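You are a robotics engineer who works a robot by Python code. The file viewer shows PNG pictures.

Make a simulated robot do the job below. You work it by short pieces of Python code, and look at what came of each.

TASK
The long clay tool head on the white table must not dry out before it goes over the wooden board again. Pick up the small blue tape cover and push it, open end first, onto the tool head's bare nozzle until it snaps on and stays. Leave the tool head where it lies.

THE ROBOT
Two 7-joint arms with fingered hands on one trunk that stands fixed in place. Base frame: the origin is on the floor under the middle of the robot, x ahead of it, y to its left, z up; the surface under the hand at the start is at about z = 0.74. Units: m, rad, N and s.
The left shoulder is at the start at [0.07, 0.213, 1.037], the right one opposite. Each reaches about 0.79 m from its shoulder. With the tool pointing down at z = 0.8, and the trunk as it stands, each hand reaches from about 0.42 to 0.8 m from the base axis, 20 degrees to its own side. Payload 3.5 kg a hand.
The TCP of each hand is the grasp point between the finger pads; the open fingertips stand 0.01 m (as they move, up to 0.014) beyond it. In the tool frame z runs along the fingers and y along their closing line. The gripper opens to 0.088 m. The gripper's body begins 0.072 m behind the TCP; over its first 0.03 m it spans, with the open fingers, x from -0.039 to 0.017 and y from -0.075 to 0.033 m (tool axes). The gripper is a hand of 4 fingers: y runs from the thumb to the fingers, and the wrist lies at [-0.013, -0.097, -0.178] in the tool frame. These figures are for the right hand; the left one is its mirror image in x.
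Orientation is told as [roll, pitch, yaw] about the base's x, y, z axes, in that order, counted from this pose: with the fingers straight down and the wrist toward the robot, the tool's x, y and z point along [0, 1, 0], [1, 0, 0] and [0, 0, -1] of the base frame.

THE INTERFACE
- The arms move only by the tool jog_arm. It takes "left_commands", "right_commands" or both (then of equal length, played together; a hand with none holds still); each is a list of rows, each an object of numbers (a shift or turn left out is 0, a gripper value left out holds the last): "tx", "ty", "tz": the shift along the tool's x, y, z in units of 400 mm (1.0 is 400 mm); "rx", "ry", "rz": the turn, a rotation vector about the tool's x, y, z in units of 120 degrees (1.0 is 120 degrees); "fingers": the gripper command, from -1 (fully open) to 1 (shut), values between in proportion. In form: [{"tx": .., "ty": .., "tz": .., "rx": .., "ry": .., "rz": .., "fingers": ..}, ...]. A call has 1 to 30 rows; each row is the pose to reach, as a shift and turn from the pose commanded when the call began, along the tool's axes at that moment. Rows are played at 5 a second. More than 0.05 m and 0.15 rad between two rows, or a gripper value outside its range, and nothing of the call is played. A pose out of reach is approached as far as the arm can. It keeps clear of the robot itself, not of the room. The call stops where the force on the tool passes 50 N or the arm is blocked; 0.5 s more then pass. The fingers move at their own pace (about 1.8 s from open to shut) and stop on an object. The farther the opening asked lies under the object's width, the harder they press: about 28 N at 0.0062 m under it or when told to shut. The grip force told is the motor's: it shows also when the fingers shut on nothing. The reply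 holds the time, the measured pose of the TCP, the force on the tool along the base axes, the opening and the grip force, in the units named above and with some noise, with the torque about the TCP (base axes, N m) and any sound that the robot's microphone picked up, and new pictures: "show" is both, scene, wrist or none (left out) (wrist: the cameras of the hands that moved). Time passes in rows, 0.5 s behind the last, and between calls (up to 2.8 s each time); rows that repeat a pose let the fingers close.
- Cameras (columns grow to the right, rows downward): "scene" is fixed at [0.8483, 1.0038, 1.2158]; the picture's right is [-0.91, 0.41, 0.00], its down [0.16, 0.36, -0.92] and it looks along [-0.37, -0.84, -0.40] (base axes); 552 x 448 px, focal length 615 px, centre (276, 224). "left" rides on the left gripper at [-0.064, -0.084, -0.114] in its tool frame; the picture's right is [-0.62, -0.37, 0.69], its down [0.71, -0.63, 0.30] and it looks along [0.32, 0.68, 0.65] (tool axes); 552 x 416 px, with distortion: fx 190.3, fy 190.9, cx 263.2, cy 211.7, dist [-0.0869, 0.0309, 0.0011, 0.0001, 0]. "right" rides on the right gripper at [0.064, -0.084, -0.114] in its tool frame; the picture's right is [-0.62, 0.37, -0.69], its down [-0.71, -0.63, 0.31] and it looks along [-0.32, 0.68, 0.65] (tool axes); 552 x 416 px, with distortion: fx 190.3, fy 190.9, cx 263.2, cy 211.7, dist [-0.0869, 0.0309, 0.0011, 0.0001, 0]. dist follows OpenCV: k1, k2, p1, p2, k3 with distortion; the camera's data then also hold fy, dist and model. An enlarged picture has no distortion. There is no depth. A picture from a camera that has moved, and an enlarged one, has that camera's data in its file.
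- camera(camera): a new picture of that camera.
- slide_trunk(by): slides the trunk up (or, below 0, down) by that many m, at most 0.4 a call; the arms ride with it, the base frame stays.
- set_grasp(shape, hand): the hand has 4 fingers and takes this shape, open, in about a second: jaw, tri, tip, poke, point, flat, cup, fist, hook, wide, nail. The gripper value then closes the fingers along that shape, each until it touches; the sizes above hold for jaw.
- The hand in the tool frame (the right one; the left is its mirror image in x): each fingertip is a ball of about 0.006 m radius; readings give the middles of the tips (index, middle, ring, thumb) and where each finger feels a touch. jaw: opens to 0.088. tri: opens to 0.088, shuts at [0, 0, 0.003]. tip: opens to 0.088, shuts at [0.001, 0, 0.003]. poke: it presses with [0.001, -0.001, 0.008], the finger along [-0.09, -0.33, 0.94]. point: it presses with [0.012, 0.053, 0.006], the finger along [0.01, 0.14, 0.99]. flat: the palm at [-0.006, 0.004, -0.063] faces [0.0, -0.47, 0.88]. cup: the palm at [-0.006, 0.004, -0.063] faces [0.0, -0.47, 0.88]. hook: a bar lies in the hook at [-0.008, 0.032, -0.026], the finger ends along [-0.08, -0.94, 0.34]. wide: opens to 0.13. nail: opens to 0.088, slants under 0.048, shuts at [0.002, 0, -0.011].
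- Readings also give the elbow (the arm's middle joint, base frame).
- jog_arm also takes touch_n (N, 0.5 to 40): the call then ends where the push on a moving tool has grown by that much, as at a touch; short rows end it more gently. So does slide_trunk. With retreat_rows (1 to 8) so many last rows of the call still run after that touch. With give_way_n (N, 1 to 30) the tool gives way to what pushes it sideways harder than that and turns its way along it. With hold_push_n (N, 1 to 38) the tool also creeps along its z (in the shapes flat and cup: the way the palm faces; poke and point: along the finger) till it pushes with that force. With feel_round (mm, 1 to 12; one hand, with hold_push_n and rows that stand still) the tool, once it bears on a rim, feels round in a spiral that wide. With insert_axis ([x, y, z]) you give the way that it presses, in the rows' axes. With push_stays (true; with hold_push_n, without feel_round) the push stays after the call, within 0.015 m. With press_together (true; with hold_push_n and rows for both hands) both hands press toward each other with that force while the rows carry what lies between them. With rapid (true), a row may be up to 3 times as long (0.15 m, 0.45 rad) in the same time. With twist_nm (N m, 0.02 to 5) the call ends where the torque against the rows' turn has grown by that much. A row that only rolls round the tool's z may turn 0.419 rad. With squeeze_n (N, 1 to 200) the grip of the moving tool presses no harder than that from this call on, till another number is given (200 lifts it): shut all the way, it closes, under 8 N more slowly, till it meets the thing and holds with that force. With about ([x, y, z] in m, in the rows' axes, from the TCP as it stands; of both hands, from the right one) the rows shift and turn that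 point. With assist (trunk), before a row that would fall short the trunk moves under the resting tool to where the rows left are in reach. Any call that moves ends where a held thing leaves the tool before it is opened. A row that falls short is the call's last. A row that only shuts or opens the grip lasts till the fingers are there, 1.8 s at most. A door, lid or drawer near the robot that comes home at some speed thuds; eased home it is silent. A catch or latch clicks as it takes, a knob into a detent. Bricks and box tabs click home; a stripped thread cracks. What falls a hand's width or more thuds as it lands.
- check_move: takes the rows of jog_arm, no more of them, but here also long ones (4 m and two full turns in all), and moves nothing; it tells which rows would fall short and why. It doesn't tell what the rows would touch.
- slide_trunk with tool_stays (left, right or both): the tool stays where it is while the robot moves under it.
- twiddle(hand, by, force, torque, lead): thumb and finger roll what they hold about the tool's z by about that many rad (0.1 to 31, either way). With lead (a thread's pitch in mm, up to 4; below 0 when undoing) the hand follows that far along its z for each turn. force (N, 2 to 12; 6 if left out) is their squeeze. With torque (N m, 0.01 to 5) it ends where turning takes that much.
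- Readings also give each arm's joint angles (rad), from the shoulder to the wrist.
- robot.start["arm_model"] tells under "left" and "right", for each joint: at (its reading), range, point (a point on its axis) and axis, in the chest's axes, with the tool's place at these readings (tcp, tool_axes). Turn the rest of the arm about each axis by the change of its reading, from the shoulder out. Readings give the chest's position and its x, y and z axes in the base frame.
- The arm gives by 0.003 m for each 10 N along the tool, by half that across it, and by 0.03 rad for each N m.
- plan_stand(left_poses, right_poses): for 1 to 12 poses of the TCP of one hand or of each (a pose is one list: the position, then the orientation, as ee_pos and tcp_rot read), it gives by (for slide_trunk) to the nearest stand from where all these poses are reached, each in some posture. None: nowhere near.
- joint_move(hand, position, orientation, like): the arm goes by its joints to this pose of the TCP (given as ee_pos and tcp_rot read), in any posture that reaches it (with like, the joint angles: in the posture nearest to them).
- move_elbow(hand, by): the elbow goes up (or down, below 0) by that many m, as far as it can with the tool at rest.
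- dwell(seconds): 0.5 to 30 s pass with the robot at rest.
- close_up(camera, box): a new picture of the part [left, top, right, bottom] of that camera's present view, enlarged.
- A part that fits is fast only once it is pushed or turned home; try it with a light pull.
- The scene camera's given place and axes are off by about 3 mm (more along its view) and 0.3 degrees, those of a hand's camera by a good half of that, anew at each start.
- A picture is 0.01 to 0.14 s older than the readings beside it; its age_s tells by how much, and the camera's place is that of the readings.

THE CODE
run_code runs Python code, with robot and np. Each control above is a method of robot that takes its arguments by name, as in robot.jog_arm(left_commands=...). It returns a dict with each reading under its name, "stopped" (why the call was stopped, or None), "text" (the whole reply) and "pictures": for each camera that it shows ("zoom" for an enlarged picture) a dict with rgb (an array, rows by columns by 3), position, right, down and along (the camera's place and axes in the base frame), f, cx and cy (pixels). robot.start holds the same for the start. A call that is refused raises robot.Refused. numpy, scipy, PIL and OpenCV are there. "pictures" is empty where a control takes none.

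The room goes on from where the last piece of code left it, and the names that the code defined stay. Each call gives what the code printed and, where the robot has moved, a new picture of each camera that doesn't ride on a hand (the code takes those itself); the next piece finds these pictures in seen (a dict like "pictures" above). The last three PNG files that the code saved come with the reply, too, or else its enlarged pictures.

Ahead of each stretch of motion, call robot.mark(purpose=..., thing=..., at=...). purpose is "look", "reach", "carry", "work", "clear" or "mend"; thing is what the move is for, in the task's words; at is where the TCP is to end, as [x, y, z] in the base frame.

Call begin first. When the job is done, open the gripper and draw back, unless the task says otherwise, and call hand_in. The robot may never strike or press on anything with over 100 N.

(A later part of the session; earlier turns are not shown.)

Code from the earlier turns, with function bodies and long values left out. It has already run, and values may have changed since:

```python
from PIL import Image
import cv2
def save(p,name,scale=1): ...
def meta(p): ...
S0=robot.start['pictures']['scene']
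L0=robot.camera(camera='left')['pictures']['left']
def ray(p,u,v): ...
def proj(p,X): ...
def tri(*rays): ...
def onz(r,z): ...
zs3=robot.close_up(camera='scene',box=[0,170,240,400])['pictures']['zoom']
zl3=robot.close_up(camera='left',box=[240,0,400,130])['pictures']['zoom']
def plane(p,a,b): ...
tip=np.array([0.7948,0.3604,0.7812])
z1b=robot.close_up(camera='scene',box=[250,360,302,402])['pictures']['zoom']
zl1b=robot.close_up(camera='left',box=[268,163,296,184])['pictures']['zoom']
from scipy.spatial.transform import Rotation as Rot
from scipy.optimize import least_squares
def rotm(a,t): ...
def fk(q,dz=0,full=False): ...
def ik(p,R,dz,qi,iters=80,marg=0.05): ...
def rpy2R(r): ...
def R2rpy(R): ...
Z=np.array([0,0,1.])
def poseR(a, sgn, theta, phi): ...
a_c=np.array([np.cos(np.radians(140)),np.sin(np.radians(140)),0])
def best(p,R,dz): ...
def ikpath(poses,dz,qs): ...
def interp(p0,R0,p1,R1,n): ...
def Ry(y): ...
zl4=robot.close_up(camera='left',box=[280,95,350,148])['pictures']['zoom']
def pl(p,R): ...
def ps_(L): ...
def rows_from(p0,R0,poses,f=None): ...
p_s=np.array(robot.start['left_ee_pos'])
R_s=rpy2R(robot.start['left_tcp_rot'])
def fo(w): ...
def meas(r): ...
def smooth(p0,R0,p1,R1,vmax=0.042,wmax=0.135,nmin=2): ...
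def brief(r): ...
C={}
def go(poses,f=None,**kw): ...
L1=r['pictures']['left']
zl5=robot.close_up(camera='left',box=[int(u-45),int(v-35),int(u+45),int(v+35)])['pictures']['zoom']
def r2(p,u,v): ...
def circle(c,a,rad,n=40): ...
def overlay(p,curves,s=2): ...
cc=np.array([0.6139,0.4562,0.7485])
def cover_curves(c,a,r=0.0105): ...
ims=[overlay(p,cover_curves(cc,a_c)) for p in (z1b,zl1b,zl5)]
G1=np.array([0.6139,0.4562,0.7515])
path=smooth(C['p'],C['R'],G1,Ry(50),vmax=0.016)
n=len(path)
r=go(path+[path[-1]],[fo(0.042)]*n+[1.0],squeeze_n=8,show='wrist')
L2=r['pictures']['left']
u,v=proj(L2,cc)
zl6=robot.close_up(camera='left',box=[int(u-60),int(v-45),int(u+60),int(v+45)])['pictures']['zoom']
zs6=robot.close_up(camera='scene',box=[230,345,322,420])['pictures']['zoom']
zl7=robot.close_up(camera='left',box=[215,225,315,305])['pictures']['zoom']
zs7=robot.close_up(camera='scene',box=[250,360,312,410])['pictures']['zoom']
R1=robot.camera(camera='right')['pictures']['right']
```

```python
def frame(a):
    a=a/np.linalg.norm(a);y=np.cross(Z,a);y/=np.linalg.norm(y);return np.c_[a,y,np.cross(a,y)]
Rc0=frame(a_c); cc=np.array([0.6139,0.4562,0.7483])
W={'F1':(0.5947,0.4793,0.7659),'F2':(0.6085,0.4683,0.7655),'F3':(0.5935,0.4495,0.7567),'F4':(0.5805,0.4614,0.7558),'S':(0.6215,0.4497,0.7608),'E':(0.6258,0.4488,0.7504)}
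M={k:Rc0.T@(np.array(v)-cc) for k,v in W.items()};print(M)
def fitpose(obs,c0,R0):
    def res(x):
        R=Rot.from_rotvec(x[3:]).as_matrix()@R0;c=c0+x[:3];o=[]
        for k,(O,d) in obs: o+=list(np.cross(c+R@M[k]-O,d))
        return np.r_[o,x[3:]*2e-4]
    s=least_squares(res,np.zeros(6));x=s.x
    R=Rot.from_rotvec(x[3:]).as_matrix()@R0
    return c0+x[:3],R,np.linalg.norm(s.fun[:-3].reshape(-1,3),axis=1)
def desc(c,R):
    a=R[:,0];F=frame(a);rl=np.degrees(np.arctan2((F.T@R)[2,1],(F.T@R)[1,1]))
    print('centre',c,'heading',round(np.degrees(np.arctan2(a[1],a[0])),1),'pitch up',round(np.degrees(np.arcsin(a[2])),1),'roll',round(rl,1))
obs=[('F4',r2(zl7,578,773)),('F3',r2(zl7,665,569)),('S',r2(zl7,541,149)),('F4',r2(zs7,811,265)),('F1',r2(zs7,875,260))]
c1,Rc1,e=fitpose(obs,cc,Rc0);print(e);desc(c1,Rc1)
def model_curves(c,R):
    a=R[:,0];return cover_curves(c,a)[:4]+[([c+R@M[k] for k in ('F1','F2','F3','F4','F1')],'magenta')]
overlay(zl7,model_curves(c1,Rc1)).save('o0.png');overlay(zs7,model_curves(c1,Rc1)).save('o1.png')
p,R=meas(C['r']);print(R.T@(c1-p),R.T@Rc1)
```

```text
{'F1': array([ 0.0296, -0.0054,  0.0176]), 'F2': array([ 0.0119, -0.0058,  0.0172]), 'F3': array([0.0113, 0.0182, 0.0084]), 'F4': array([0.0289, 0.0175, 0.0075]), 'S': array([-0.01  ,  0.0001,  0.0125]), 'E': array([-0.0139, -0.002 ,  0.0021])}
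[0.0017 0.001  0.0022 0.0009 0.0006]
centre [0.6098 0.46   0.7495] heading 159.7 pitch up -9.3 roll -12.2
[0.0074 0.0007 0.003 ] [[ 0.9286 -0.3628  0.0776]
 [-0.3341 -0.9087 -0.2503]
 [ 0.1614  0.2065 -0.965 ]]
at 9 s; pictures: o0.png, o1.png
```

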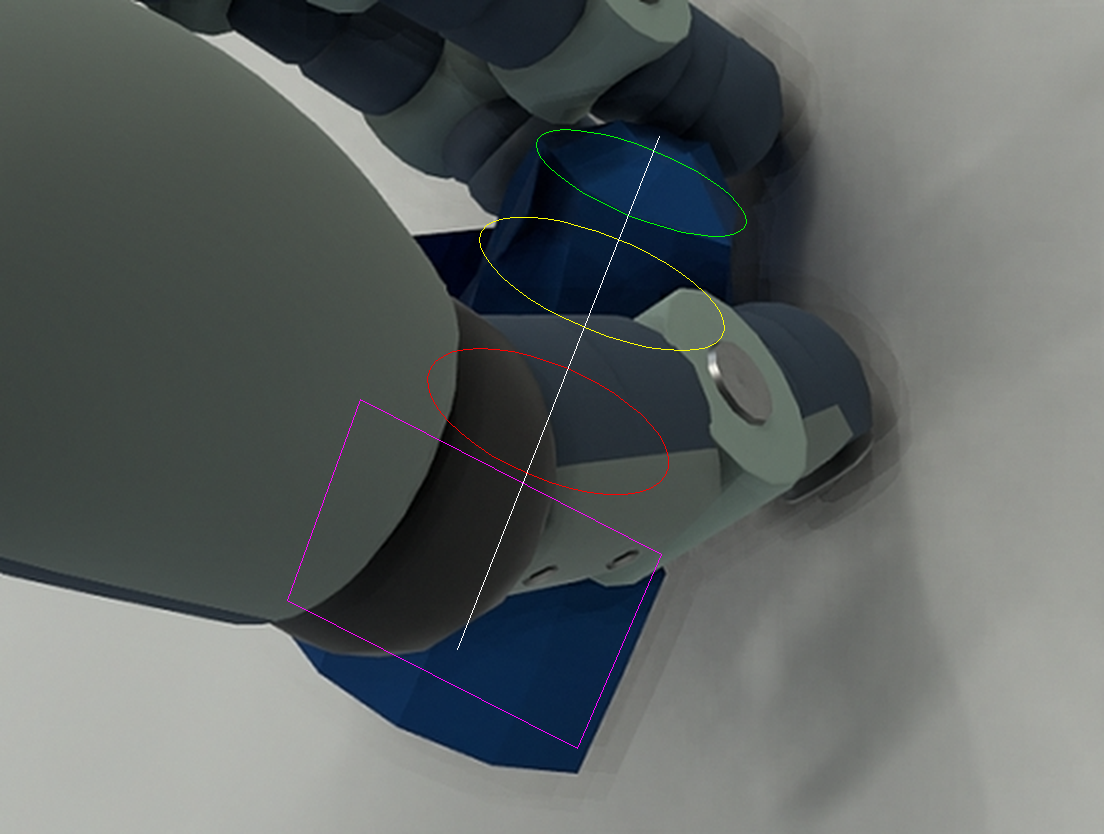

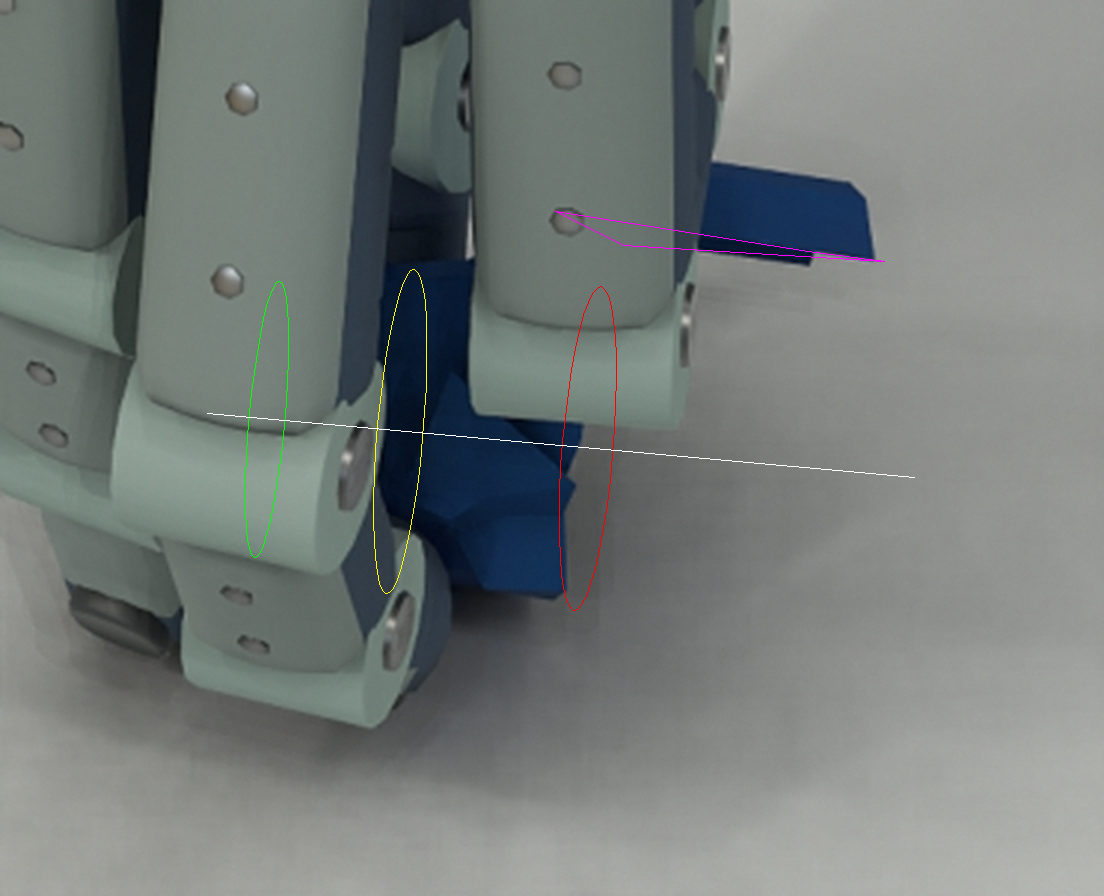

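```python
P2=np.array([0.562,0.395,0.752]); y1=110
def arc(p0,R0,p1,R1,h,n):
    rv=Rot.from_matrix(R1@R0.T).as_rotvec(); out=[(p0+Z*h*0.5,R0)]
    w=np.minimum(1,np.minimum(np.arange(1,n+1),np.arange(n,0,-1))/2.5); s=np.cumsum(w)/w.sum()
    for i,t in enumerate(s):
        out.append((p0+(p1-p0)*t+Z*h*(0.55+0.45*np.sin(np.pi*(i+1)/(n+.3))**0.6),Rot.from_rotvec(rv*t).as_matrix()@R0))
    out+= [(p1+Z*h*0.2,R1),(p1,R1)]
    return out
path=arc(C['p'],C['R'],P2,Ry(y1),0.018,10)
chk=robot.check_move(left_commands=rows_from(C['p'],C['R'],path+[(P2+Z*.04,Ry(y1)),(P2+Z*.04,Ry(30)),(P2+Z*.04,Ry(-55)),(P2,Ry(-55))]));print(chk['text'])
if 'every row is in reach' in chk['text']:
    robot.mark(purpose='carry',thing='blue tape cover',at=[float(v) for v in P2])
    r=go(path,show='wrist');brief(r)
    zl8=robot.close_up(camera='left',box=[215,225,315,305])['pictures']['zoom'];save(zl8,'zl8.png',2)
    u,v=proj(S0,P2);zs8=robot.close_up(camera='scene',box=[int(u-46),int(v-42),int(u+46),int(v+33)])['pictures']['zoom'];save(zs8,'zs8.png',2)
```

```text
every row is in reach
left fingertips at the last pose, as now bent (base frame): [[0.561, 0.383, 0.747], [0.576, 0.388, 0.748], [0.577, 0.41, 0.799], [0.555, 0.406, 0.748]]
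stopped None
clock 11.6
left_ee_pos [0.5634, 0.3922, 0.7525]
left_tcp_rot [-0.002, 0.003, 1.919]
left_force [-0.5, 0.3, 0.6]
left_wrist_torque [0.0, -0.02, 0.01]
left_opening 0.0068
left_grip_force 7.8
left_fingertips [[-0.0066, 0.0044, 0.0029], [0.0062, 0.0116, 0.0037], [0.0213, -0.0028, -0.0544], [0.0, -0.0117, 0.0026]]
left_joint angles [2.059, -0.183, -0.569, 1.21, 0.106, -1.063, 1.653]
left_touch: [[-0.0033, 0.0048, -0.0029], [0.0063, 0.0089, 0.003], -, [0.0017, -0.0066, 0.0021]]|left joints allow a turn about the tool's z of: [0.0, -0.698]|chest position: [0.0028, 0.0008, 0.9379]
at 12 s; pictures: scene, zl8.png, zs8.png
```

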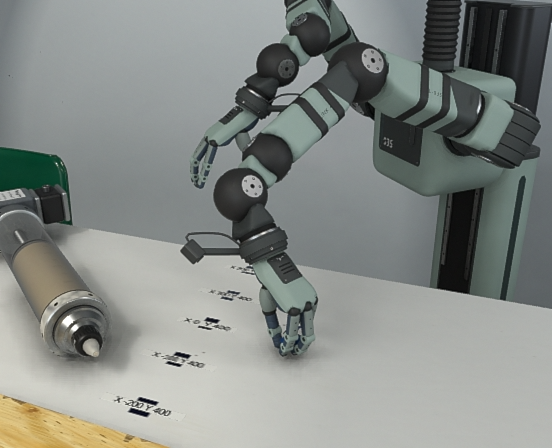

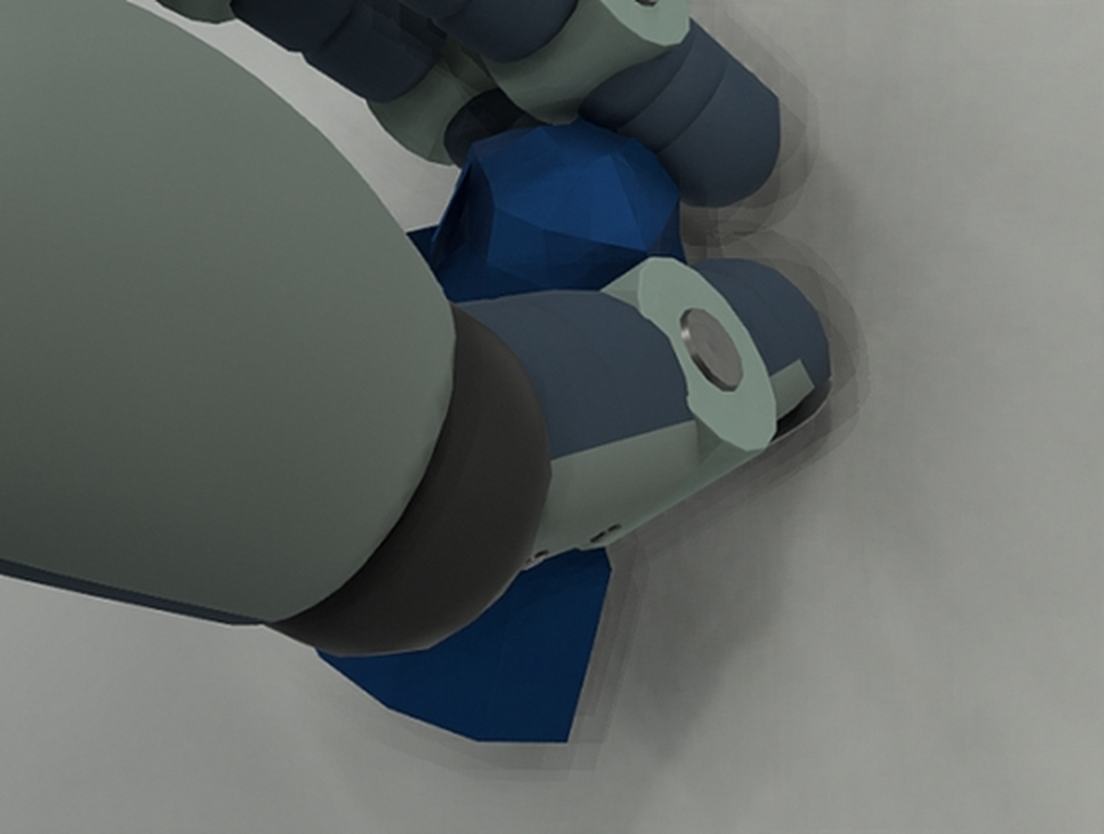

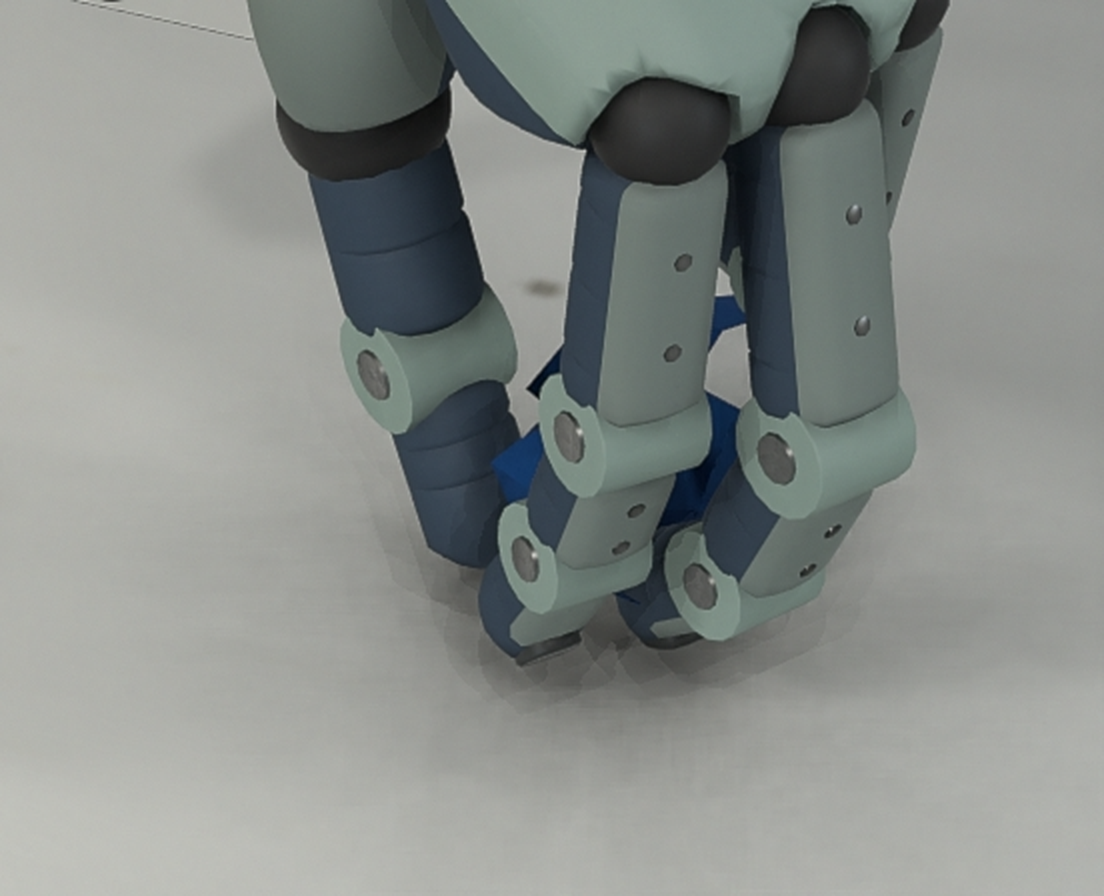

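```python
p,R=meas(C['r'])
Rg=rotm(Z,np.radians(60))@Rc1
obs=[('F4',r2(zl8,567,741)),('F3',r2(zl8,611,570)),('S',r2(zl8,470,152)),('F4',r2(zs8,527,388))]
c2,Rc2,e=fitpose(obs,p+R@np.array([0.007,0,0.003]),Rg);print(e);desc(c2,Rc2)
print(R.T@(c2-p),R.T@Rc2[:,0])
overlay(zl8,model_curves(c2,Rc2)).save('o0.png');overlay(zs8,model_curves(c2,Rc2)+[(circle(p+R@np.array(t),np.array(zs8['along']),0.006),'cyan') for t in C['r']['left_fingertips']]).save('o1.png')
overlay(zl8,model_curves(c2,Rc2)+[(circle(p+R@np.array(t),p+R@np.array(t)-zl8['position'],0.006),'cyan') for t in C['r']['left_fingertips']]).save('o0.png')
```

```text
[0.0038 0.0012 0.0018 0.0038]
centre [0.5625 0.39   0.7526] heading -140.9 pitch up -34.7 roll 17.5
[ 0.0016 -0.0018 -0.0001] [ 0.778  -0.268   0.5682]
at 12 s; pictures: o1.png, o0.png
```

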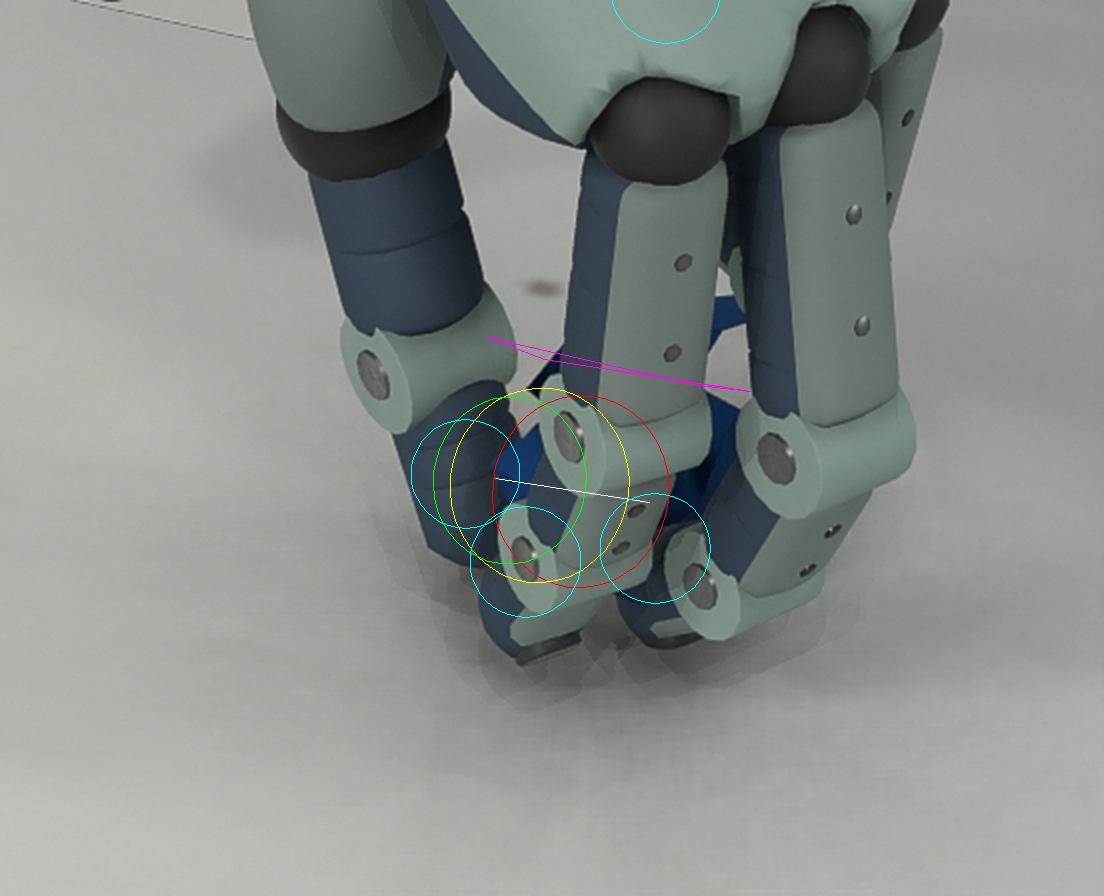

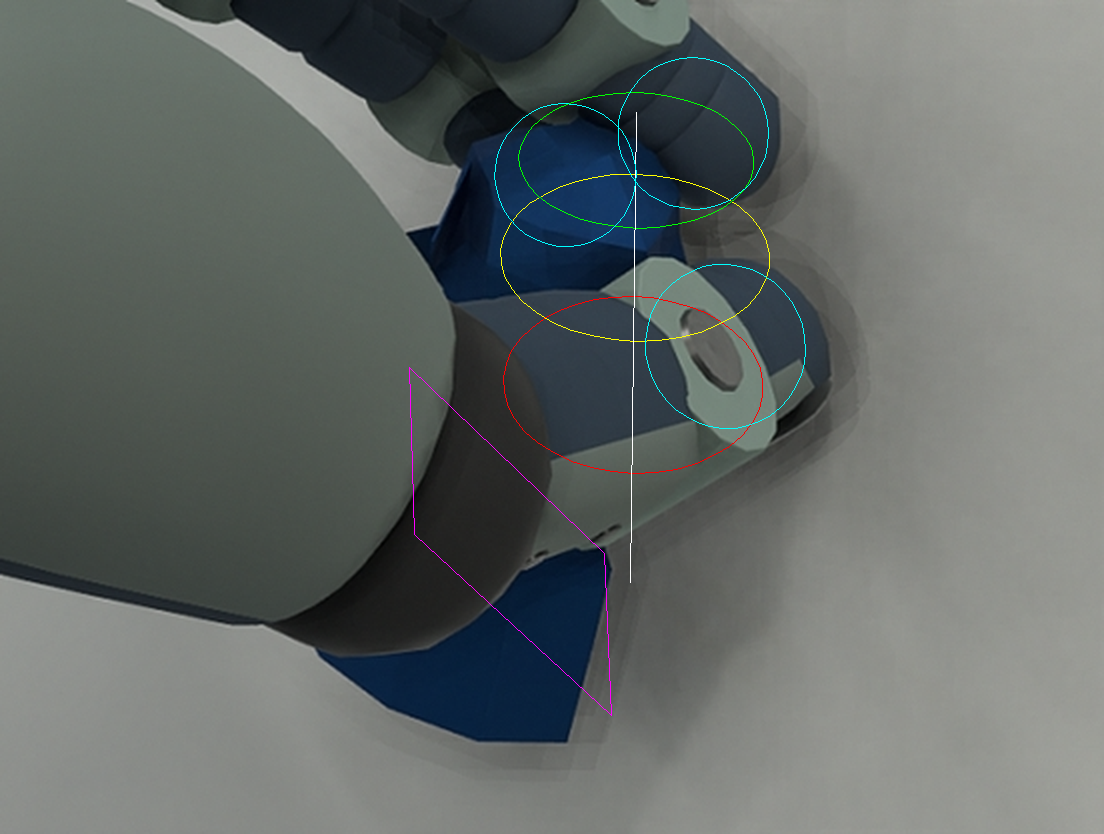

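```python
p0=C['p'].copy();R0_=C['R'].copy()
top=np.array([0.560,0.392,0.800])
path=[(p0,R0_),(p0+Z*0.008,R0_),(p0+Z*0.024,R0_)]
n=22;w=np.minimum(1,np.minimum(np.arange(1,n+1),np.arange(n,0,-1))/2.0);s=np.cumsum(w)/w.sum()
for i,t in enumerate(s):
    k=min(1,(i+1)/3); k=1-(1-k)**2
    path.append((p0+Z*0.024+(top-p0-Z*0.024)*k,Ry(110-160*t)))
robot.mark(purpose='reach',thing='blue tape cover',at=[float(v) for v in top])
r=go(path,fo(0.05),show='wrist');brief(r)
L3=r['pictures']['left'];save(L3,'L3.png',2)
cg=np.array([0.558,0.388,0.75])
u,v=proj(L3,cg);zl9=robot.close_up(camera='left',box=[int(u-50),int(v-38),int(u+50),int(v+38)])['pictures']['zoom'];save(zl9,'zl9.png',2)
u,v=proj(S0,cg);zs9=robot.close_up(camera='scene',box=[int(u-40),int(v-40),int(u+40),int(v+25)])['pictures']['zoom'];save(zs9,'zs9.png',2)
```

```text
stopped None
clock 18.5
left_ee_pos [0.5619, 0.3906, 0.8004]
left_tcp_rot [-0.002, -0.007, -0.873]
left_force [0.0, -0.2, 0.5]
left_wrist_torque [0.01, 0.02, -0.03]
left_opening 0.0498
left_grip_force 0.0
left_fingertips [[-0.0067, 0.031, 0.0034], [0.0068, 0.0305, 0.0027], [0.0212, -0.0061, -0.0479], [-0.0003, -0.033, 0.0029]]
left_joint angles [2.208, 0.473, -0.56, 1.004, -1.215, -0.639, -0.552]
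left joints allow a turn about the tool's z of: [0.175, -3.491]|chest position: [0.0032, 0.0019, 0.9364]
at 19 s; pictures: scene, L3.png, zl9.png, zs9.png
```

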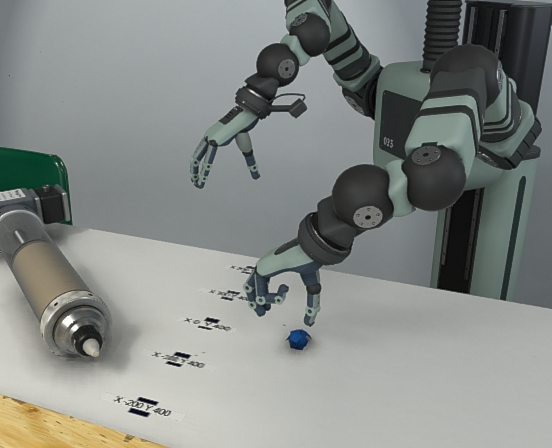

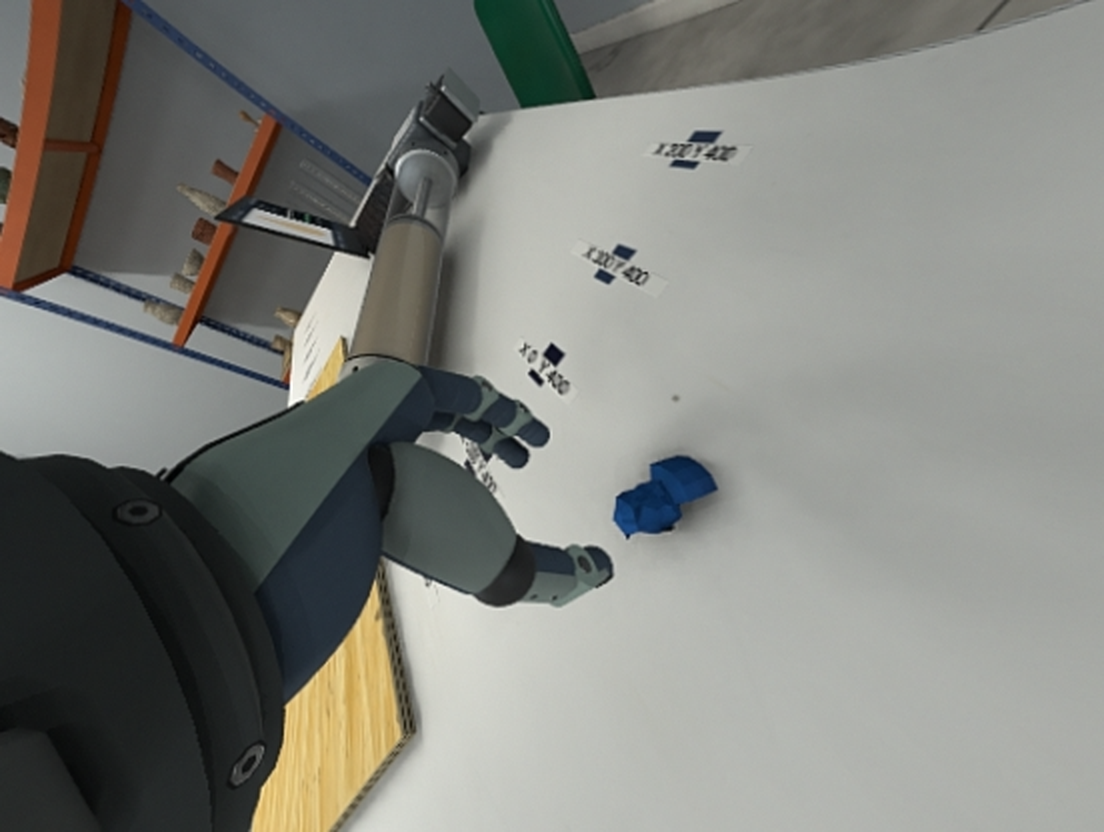

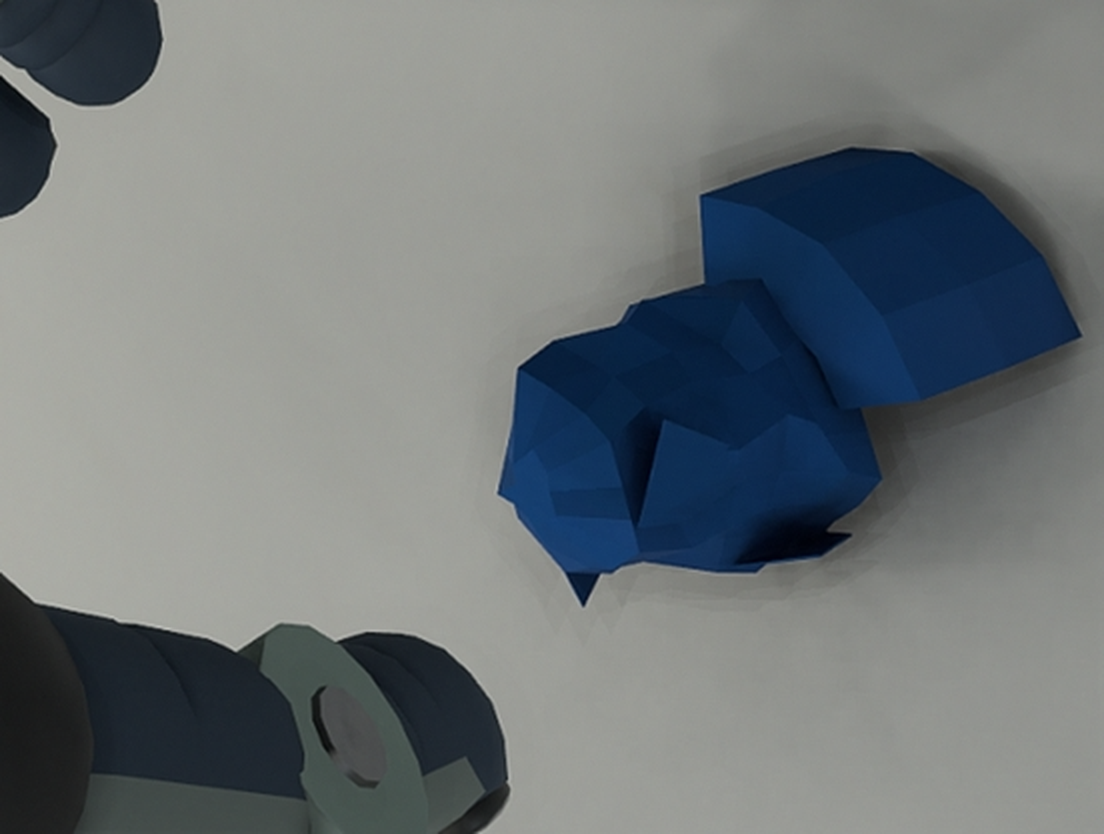

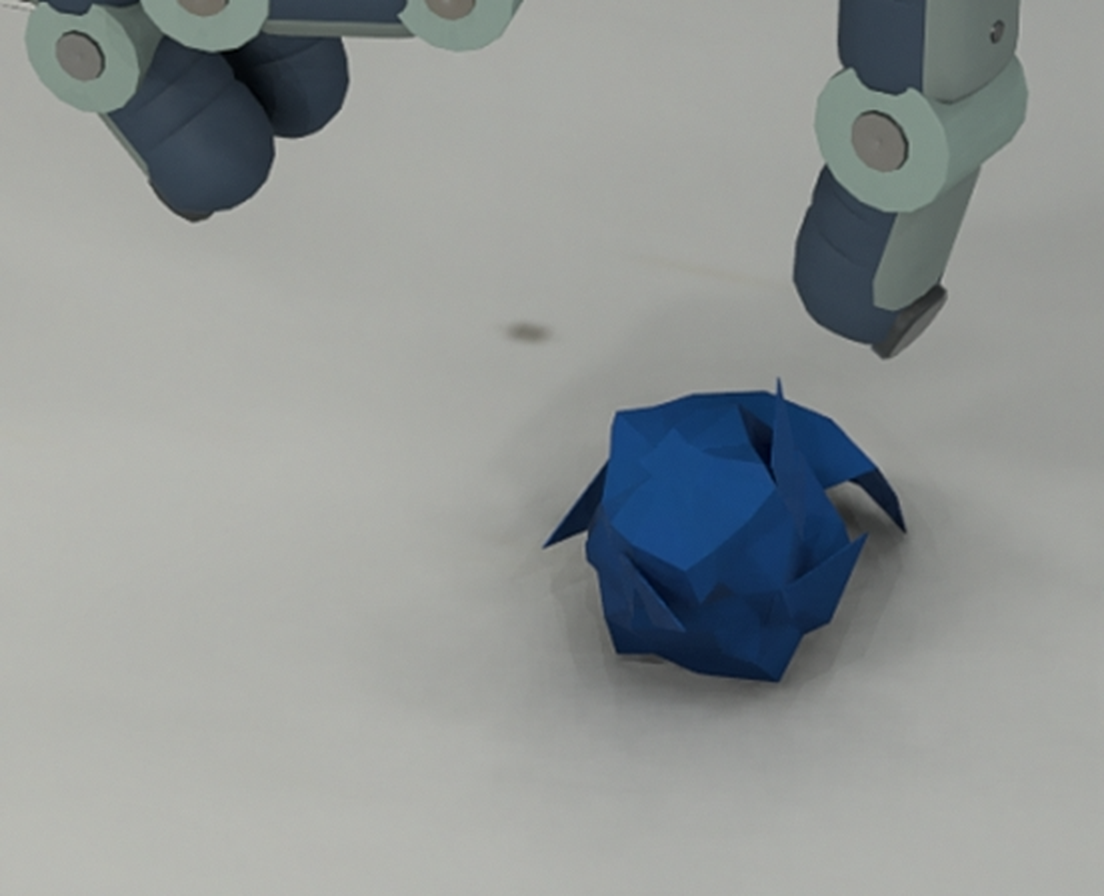

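```python
p,R=meas(C['r'])
def camtool(pic,p,R): return R.T@(pic['position']-p),R.T@pic['right'],R.T@pic['down'],R.T@pic['along']
print(camtool(L3,p,R)); print(camtool(L0,p_s,R_s))
print(camtool(L1,np.array([0.6132,0.4613,0.8017]),rpy2R([0.003,-0.002,0.873])))
print(camtool(L2,np.array([0.615,0.4547,0.7525]),rpy2R([0.001,-0.001,0.872])))
hl={'F1':(1081,336),'F2':(919,399),'F3':(700,195),'F4':(851,148),'S':(664,419),'E':(498,493)}
sc={'F4':(543,548),'F1':(906,532),'F2':(873,467),'S':(779,377),'E':(703,599)}
for k in sc: print(k,tri(r2(zl9,*hl[k]),r2(zs9,*sc[k])))
Rg=frame(np.array([np.cos(4.2)*.8,np.sin(4.2)*.8,-.6]))
obsH=[(k,r2(zl9,*v)) for k,v in hl.items()];obsS=[(k,r2(zs9,*v)) for k,v in sc.items()]
for ob in (obsH,obsH+obsS):
    c3,Rc3,e=fitpose(ob,np.array([0.55,0.385,0.755]),Rg);print(e);desc(c3,Rc3)
tipsW=[p+R@np.array(t) for t in C['r']['left_fingertips']]
overlay(zl9,model_curves(c3,Rc3)+[(circle(t,t-zl9['position'],0.006),'cyan') for t in tipsW]).save('o0.png')
overlay(zs9,model_curves(c3,Rc3)+[(circle(t,t-zs9['position'],0.006),'cyan') for t in tipsW]).save('o1.png')
```

```text
(array([-0.0644, -0.0853, -0.1152]), array([-0.6192, -0.3704,  0.6925]), array([ 0.7154, -0.6298,  0.3028]), array([0.324 , 0.6828, 0.6549]))
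(array([-0.0624, -0.084 , -0.1134]), array([-0.6212, -0.3665,  0.6927]), array([ 0.7132, -0.6306,  0.306 ]), array([0.3247, 0.6842, 0.6531]))
(array([-0.0639, -0.0832, -0.1144]), array([-0.6222, -0.3686,  0.6907]), array([ 0.7135, -0.6302,  0.3064]), array([0.3223, 0.6835, 0.6549]))
(array([-0.064 , -0.0832, -0.1134]), array([-0.6195, -0.3686,  0.6931]), array([ 0.7147, -0.63  ,  0.3038]), array([0.3246, 0.6836, 0.6537]))
F4 (array([0.5422, 0.3562, 0.7254]), [0.00262626831801205, 0.0026262683180119815])
F1 (array([0.516 , 0.3794, 0.7363]), [0.00013217212486260217, 0.00013217212486234028])
F2 (array([0.5237, 0.387 , 0.7506]), [2.5308654852582525e-05, 2.530865485256139e-05])
S (array([0.5366, 0.3915, 0.7671]), [0.0002183953788512016, 0.00021839537885122998])
E (array([0.5536, 0.4001, 0.7559]), [0.005619102650427833, 0.0056191026504278235])
[0.0009 0.0006 0.0019 0.0007 0.0022 0.0022]
centre [0.539  0.3936 0.7671] heading -132.7 pitch up -61.2 roll 24.7
[0.0023 0.0013 0.0012 0.002  0.002  0.0065 0.0085 0.0036 0.0031 0.0058
 0.0081]
centre [0.5458 0.3919 0.7479] heading -131.8 pitch up -52.8 roll 17.7
at 19 s; pictures: o0.png, o1.png
```

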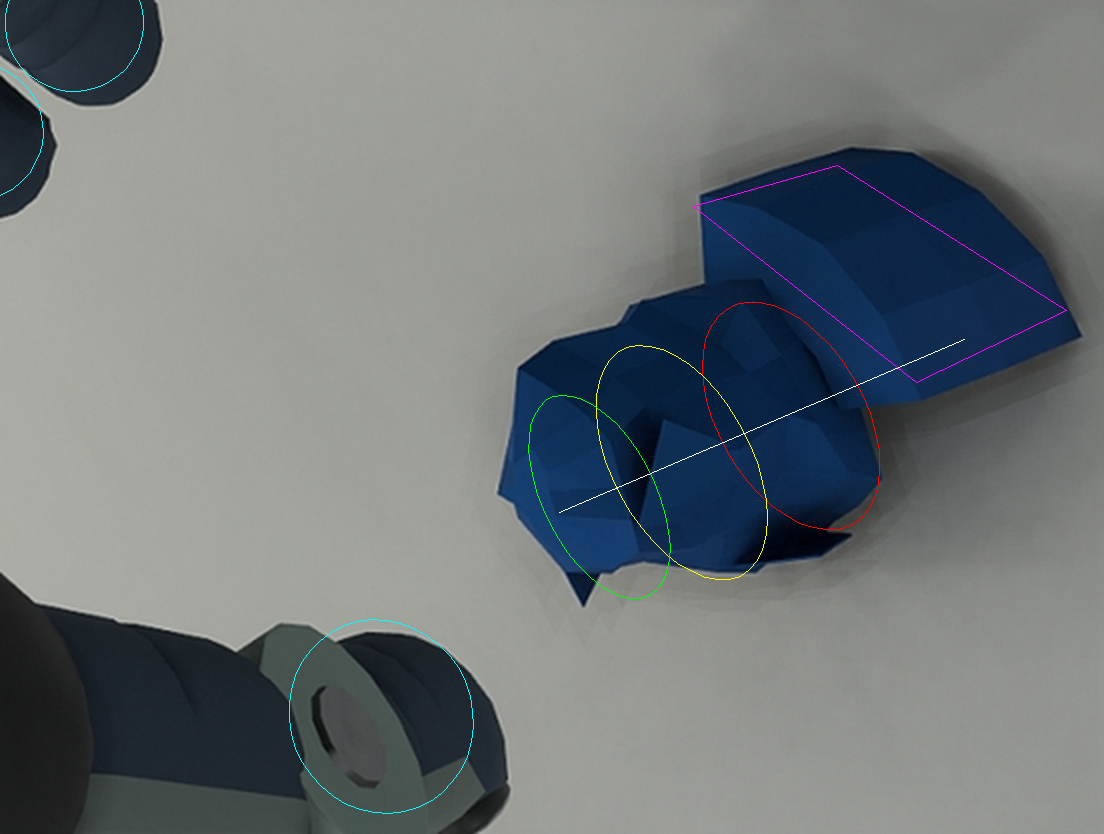

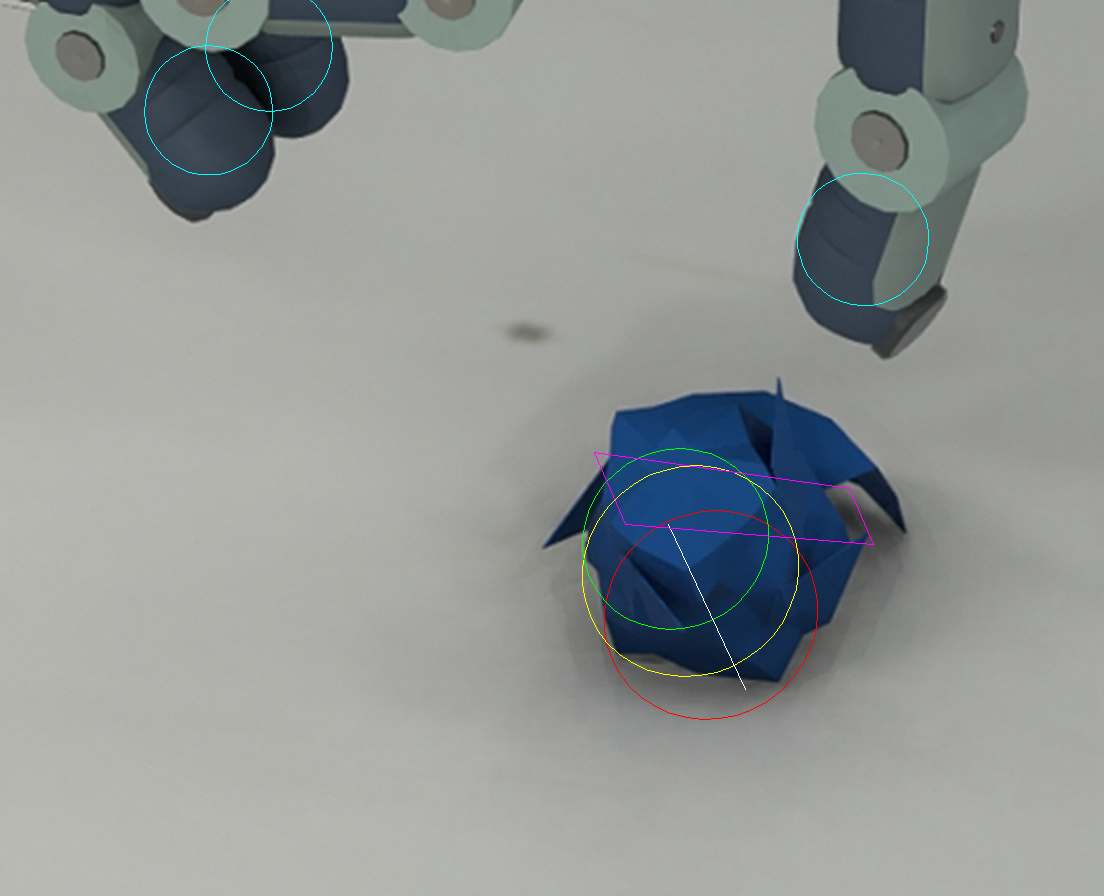

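```python
def projN(p,X):
    X=X-p['position'];c=np.stack([X@p['right'],X@p['down'],X@p['along']],-1)
    x,y=c[...,0]/c[...,2],c[...,1]/c[...,2]
    if p.get('dist') is not None:
        k1,k2,p1,p2,k3=p['dist']; r2_=x*x+y*y; s=1+k1*r2_+k2*r2_**2
        x,y=x*s+2*p1*x*y+p2*(r2_+2*x*x), y*s+p1*(r2_+2*y*y)+2*p2*x*y
    return p['cx']+p['f']*x,p['cy']+p.get('fy',p['f'])*y
def rect(p,c,half=0.035,res=0.00025,z=0.739):
    g=np.arange(-half,half,res);X=np.stack([c[0]+g[None,:]+0*g[:,None],c[1]+g[:,None]+0*g[None,:],z+0*g[:,None]+0*g[None,:]],-1)
    u,v=projN(p,X);return cv2.remap(np.asarray(p['rgb']).astype(np.uint8),u.astype(np.float32),v.astype(np.float32),cv2.INTER_CUBIC)
m0=onz(ray(S0,208,323),0.739);mm=onz(ray(S0,178,359),0.739);d=m0-mm;print(m0,mm,np.linalg.norm(d))
MK={k:m0+d/np.linalg.norm(d)*0.1*k for k in (-2,-1,0,1,2)}
def zoomat(cam,base,X,hw,hh):
    u,v=proj(base,X);W_,H_=552,(448 if cam=='scene' else 416)
    l=int(np.clip(u-hw,0,W_-2*hw));t=int(np.clip(v-hh,0,H_-2*hh))
    return robot.close_up(camera=cam,box=[l,t,l+2*hw,t+2*hh])['pictures']['zoom']
VS={k:zoomat('scene',S0,MK[k],50,40) for k in MK}
V3={k:zoomat('left',L3,MK[k],46,35) for k in (0,1,2)}
views={'S':VS,'L0':{-2:L0,-1:zl4,0:zl4,1:zl3,2:L0},'L1':{-2:L1,-1:L1},'L2':{-2:L2,-1:L2},'L3':V3}
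rowsI=[]
for nm,vv in views.items():
    rowsI.append(np.hstack([cv2.resize(rect(vv[k],MK[k]),(200,200)) if k in vv else np.zeros((200,200,3),np.uint8) for k in MK]))
Image.fromarray(np.vstack(rowsI)).save('rect.png')
```

```text
[0.633  0.2867 0.739 ] [0.6951 0.3518 0.739 ] 0.09000119393687887
at 19 s; pictures: rect.png
```

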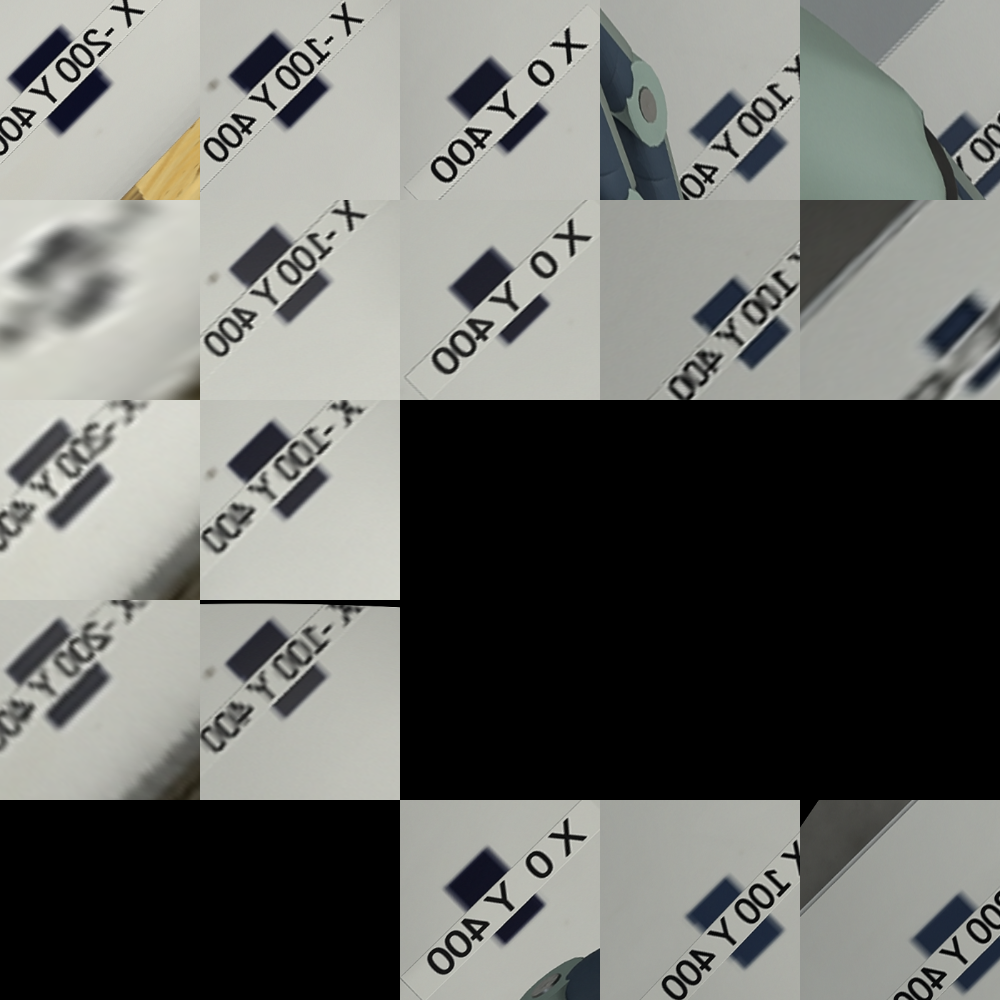

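```python
MK={k:np.array([0.6325,0.2868,0.739])+d/np.linalg.norm(d)*0.0895*k for k in (-2,-1,0,1,2)}
VS[1]=zs3;VS[2]=zs3
views['L0'].pop(-2);views['L0'].pop(2)
ref={-2:VS[-2],-1:VS[-1],0:VS[0],1:V3[1],2:V3[2]}
def g_(im,s): return cv2.GaussianBlur(cv2.cvtColor(im,cv2.COLOR_RGB2GRAY).astype(np.float32),(0,0),s)
OBS=[] # (cam kind, picture, point name, (u,v))
for k in MK:
    T=g_(rect(ref[k],MK[k],0.02),3)
    for nm,vv in views.items():
        if k not in vv: continue
        I=g_(rect(vv[k],MK[k],0.03),3)
        m=cv2.matchTemplate(I,T,cv2.TM_CCOEFF_NORMED);j,i=np.unravel_index(m.argmax(),m.shape)
        dx=(m[j,i-1]-m[j,i+1])/(2*(m[j,i-1]-2*m[j,i]+m[j,i+1]));dy=(m[j-1,i]-m[j+1,i])/(2*(m[j-1,i]-2*m[j,i]+m[j+1,i]))
        sh=np.array([(i+dx-40)*.00025,(j+dy-40)*.00025,0]);print(k,nm,round(float(m.max()),2),sh[:2]*1000)
        OBS.append(('S' if nm=='S' else 'L',vv[k],f'm{k}',proj(vv[k],MK[k]+sh)))
def h(u,v): return np.array([(u+.5)/2-.5,(v+.5)/2-.5])
cov0=[('F1',z1b,868,413),('F1',zl1b,386,591),('F1',zl5,206,597),('F2',z1b,556,368),('F2',zl1b,400,445),('F2',zl5,351,459),('F3',zl1b,637,418),('F3',zl5,578,722),('F4',z1b,967,307),('F4',zl1b,626,569),('S',z1b,236,288),('S',zl5,610,311),('T',zl5,756,568),('T',zl1b,697,406),('U',z1b,222,742),('V',z1b,522,654),('V',zl5,444,330)]
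cov3=[('F1',zl9,1081,336),('F2',zl9,919,399),('F3',zl9,700,195),('F4',zl9,851,148),('S',zl9,664,419),('U',zl9,584,606),('V',zl9,851,535),('F1',zs9,906,532),('F2',zs9,873,467),('S',zs9,779,377),('T',zs9,543,548),('V',zs9,867,534)]
isS=lambda p: abs(p['position'][1]-1.0038)<1e-3
def corr(p,x):
    B=np.c_[p['right'],p['down'],p['along']];U_,_,Vt=np.linalg.svd(B);B=U_@Vt
    B2=B@Rot.from_rotvec(x[3:]).as_matrix();q=dict(p);q['position']=p['position']+B@x[:3];q['right'],q['down'],q['along']=B2.T;return q
names=['F1','F2','F3','F4','S','T','U','V']
M.update(T=Rc0.T@(np.array((0.6074,0.4464,0.7388))-cc),U=np.array([-0.007,-0.012,-0.005]),V=np.array([0.011,-0.014,0.003]))
Rg=frame(np.array([np.cos(3.95)*.59,np.sin(3.95)*.59,-.81]))@rotm([1,0,0],0.35)
def unpack(x):
    return x[0:6],x[6:12],x[12],x[13:23].reshape(5,2),x[23:47].reshape(8,3),x[47:50],Rot.from_rotvec(x[50:53]).as_matrix()@Rg
def resid(x,verbose=False):
    xs,xl,zt,mk,pts,c3,R3=unpack(x);o=[]
    def add(p,X,uv,sig,tag):
        q=corr(p,xs if isS(p) else xl);e=(proj(q,X)-uv)/p['f']*((X-q['position'])@q['along']);o.extend(e/sig)
        if verbose: print(tag,'S' if isS(p) else 'L',np.round(e*1000,2))
    for kind,p,nm,uv in OBS: add(p,np.r_[mk[int(nm[1:])+2],zt],uv,0.0003,nm)
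    for nm,p,u,v in cov0: add(p,cc+Rc0@pts[names.index(nm)],h(u,v),0.0003,'0'+nm)
    for nm,p,u,v in cov3: add(p,c3+R3@pts[names.index(nm)],h(u,v),0.0003,'3'+nm)
    o.extend(xs[:3]/np.array([.002,.002,.004]));o.extend(xs[3:]/0.004);o.extend(xl[:3]/0.0013);o.extend(xl[3:]/0.0025)
    return np.array(o)
x0=np.r_[np.zeros(12),0.739,np.array([MK[k][:2] for k in MK]).ravel(),np.array([M[k] for k in names]).ravel(),[0.543,0.392,0.756],np.zeros(3)]
sol=least_squares(resid,x0,loss='soft_l1',x_scale=0.001);resid(sol.x,True)
xs,xl,zt,mk,pts,c3,R3=unpack(sol.x);print('scene',xs,'left',xl,'table',zt);print(dict(zip(names,pts)));desc(c3,R3)
```

```text
-2 S 1.0 [-0.0073 -0.0081]
-2 L1 0.98 [ 0.0219 -1.8477]
-2 L2 0.98 [-0.4146 -2.2151]
-1 S 1.0 [ 0.0042 -0.0032]
-1 L0 0.99 [ 0.4259 -1.9791]
-1 L1 0.98 [-0.3324 -3.5899]
-1 L2 0.98 [-0.8731 -3.997 ]
0 S 1.0 [-0.0037 -0.0092]
0 L0 0.99 [ 0.6561 -3.102 ]
0 L3 0.99 [-0.9504 -3.0751]
1 S 0.97 [1.1007 4.1982]
1 L0 0.99 [2.4301 0.3679]
1 L3 1.0 [-0.0149 -0.0034]
2 S 0.96 [1.3881 5.9837]
2 L3 1.0 [-0.0124 -0.008 ]
m-2 S [0.1  0.17]
m-2 L [0.27 0.1 ]
m-2 L [-0.17 -0.22]
m-1 S [ 0.16 -0.17]
m-1 L [-0.02 -0.19]
m-1 L [0.1  0.07]
m-1 L [-0.41 -0.29]
m0 S [-0.04 -0.04]
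m0 L [-0.11 -0.  ]
m0 L [ 0.13 -0.04]
m1 S [-0.09  0.11]
m1 L [0.41 0.09]
m1 L [-0.06  0.12]
m2 S [-0.03 -0.08]
m2 L [0.05 0.06]
0F1 S [0.17 0.04]
0F1 L [-0.27  0.04]
0F1 L [ 0.3  -0.21]
0F2 S [0.13 0.14]
0F2 L [ 0.06 -0.02]
0F2 L [ 0.26 -0.18]
0F3 L [0.04 0.02]
0F3 L [ 0.18 -0.09]
0F4 S [ 0.09 -0.09]
0F4 L [-0.   -0.02]
0S S [-0.53  0.21]
0S L [-1.69  2.5 ]
0T L [0.03 0.01]
0T L [0.02 0.01]
0U S [ 0.01 -0.01]
0V S [-5.76 -5.48]
0V L [-1.62  2.67]
3F1 L [ 0.02 -0.2 ]
3F2 L [ 0.08 -0.22]
3F3 L [ 0.19 -0.06]
3F4 L [-0.04  0.12]
3S L [-0.12  0.06]
3U L [-0.01  0.02]
3V L [-0.25  0.12]
3F1 S [-0.09  0.  ]
3F2 S [ 0.17 -0.04]
3S S [-0.04 -0.23]
3T S [0.06 0.  ]
3V S [0.03 1.26]
scene [ 0.0004  0.      0.0019  0.0025 -0.0008 -0.0019] left [-0.0014  0.0001  0.0011  0.0016  0.0025  0.0045] table 0.7398158631541554
{'F1': array([ 0.0295, -0.0048,  0.0194]), 'F2': array([ 0.0119, -0.0051,  0.0188]), 'F3': array([0.0116, 0.0186, 0.0092]), 'F4': array([0.0291, 0.0188, 0.0093]), 'S': array([-0.0088,  0.    ,  0.0159]), 'T': array([-0.0009,  0.0117, -0.0086]), 'U': array([-0.0069, -0.0074, -0.0089]), 'V': array([ 0.0058, -0.0119,  0.0102])}
centre [0.5459 0.393  0.7546] heading -135.6 pitch up -55.6 roll 20.1
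at 19 s; pictures: none, as the robot has not moved
```

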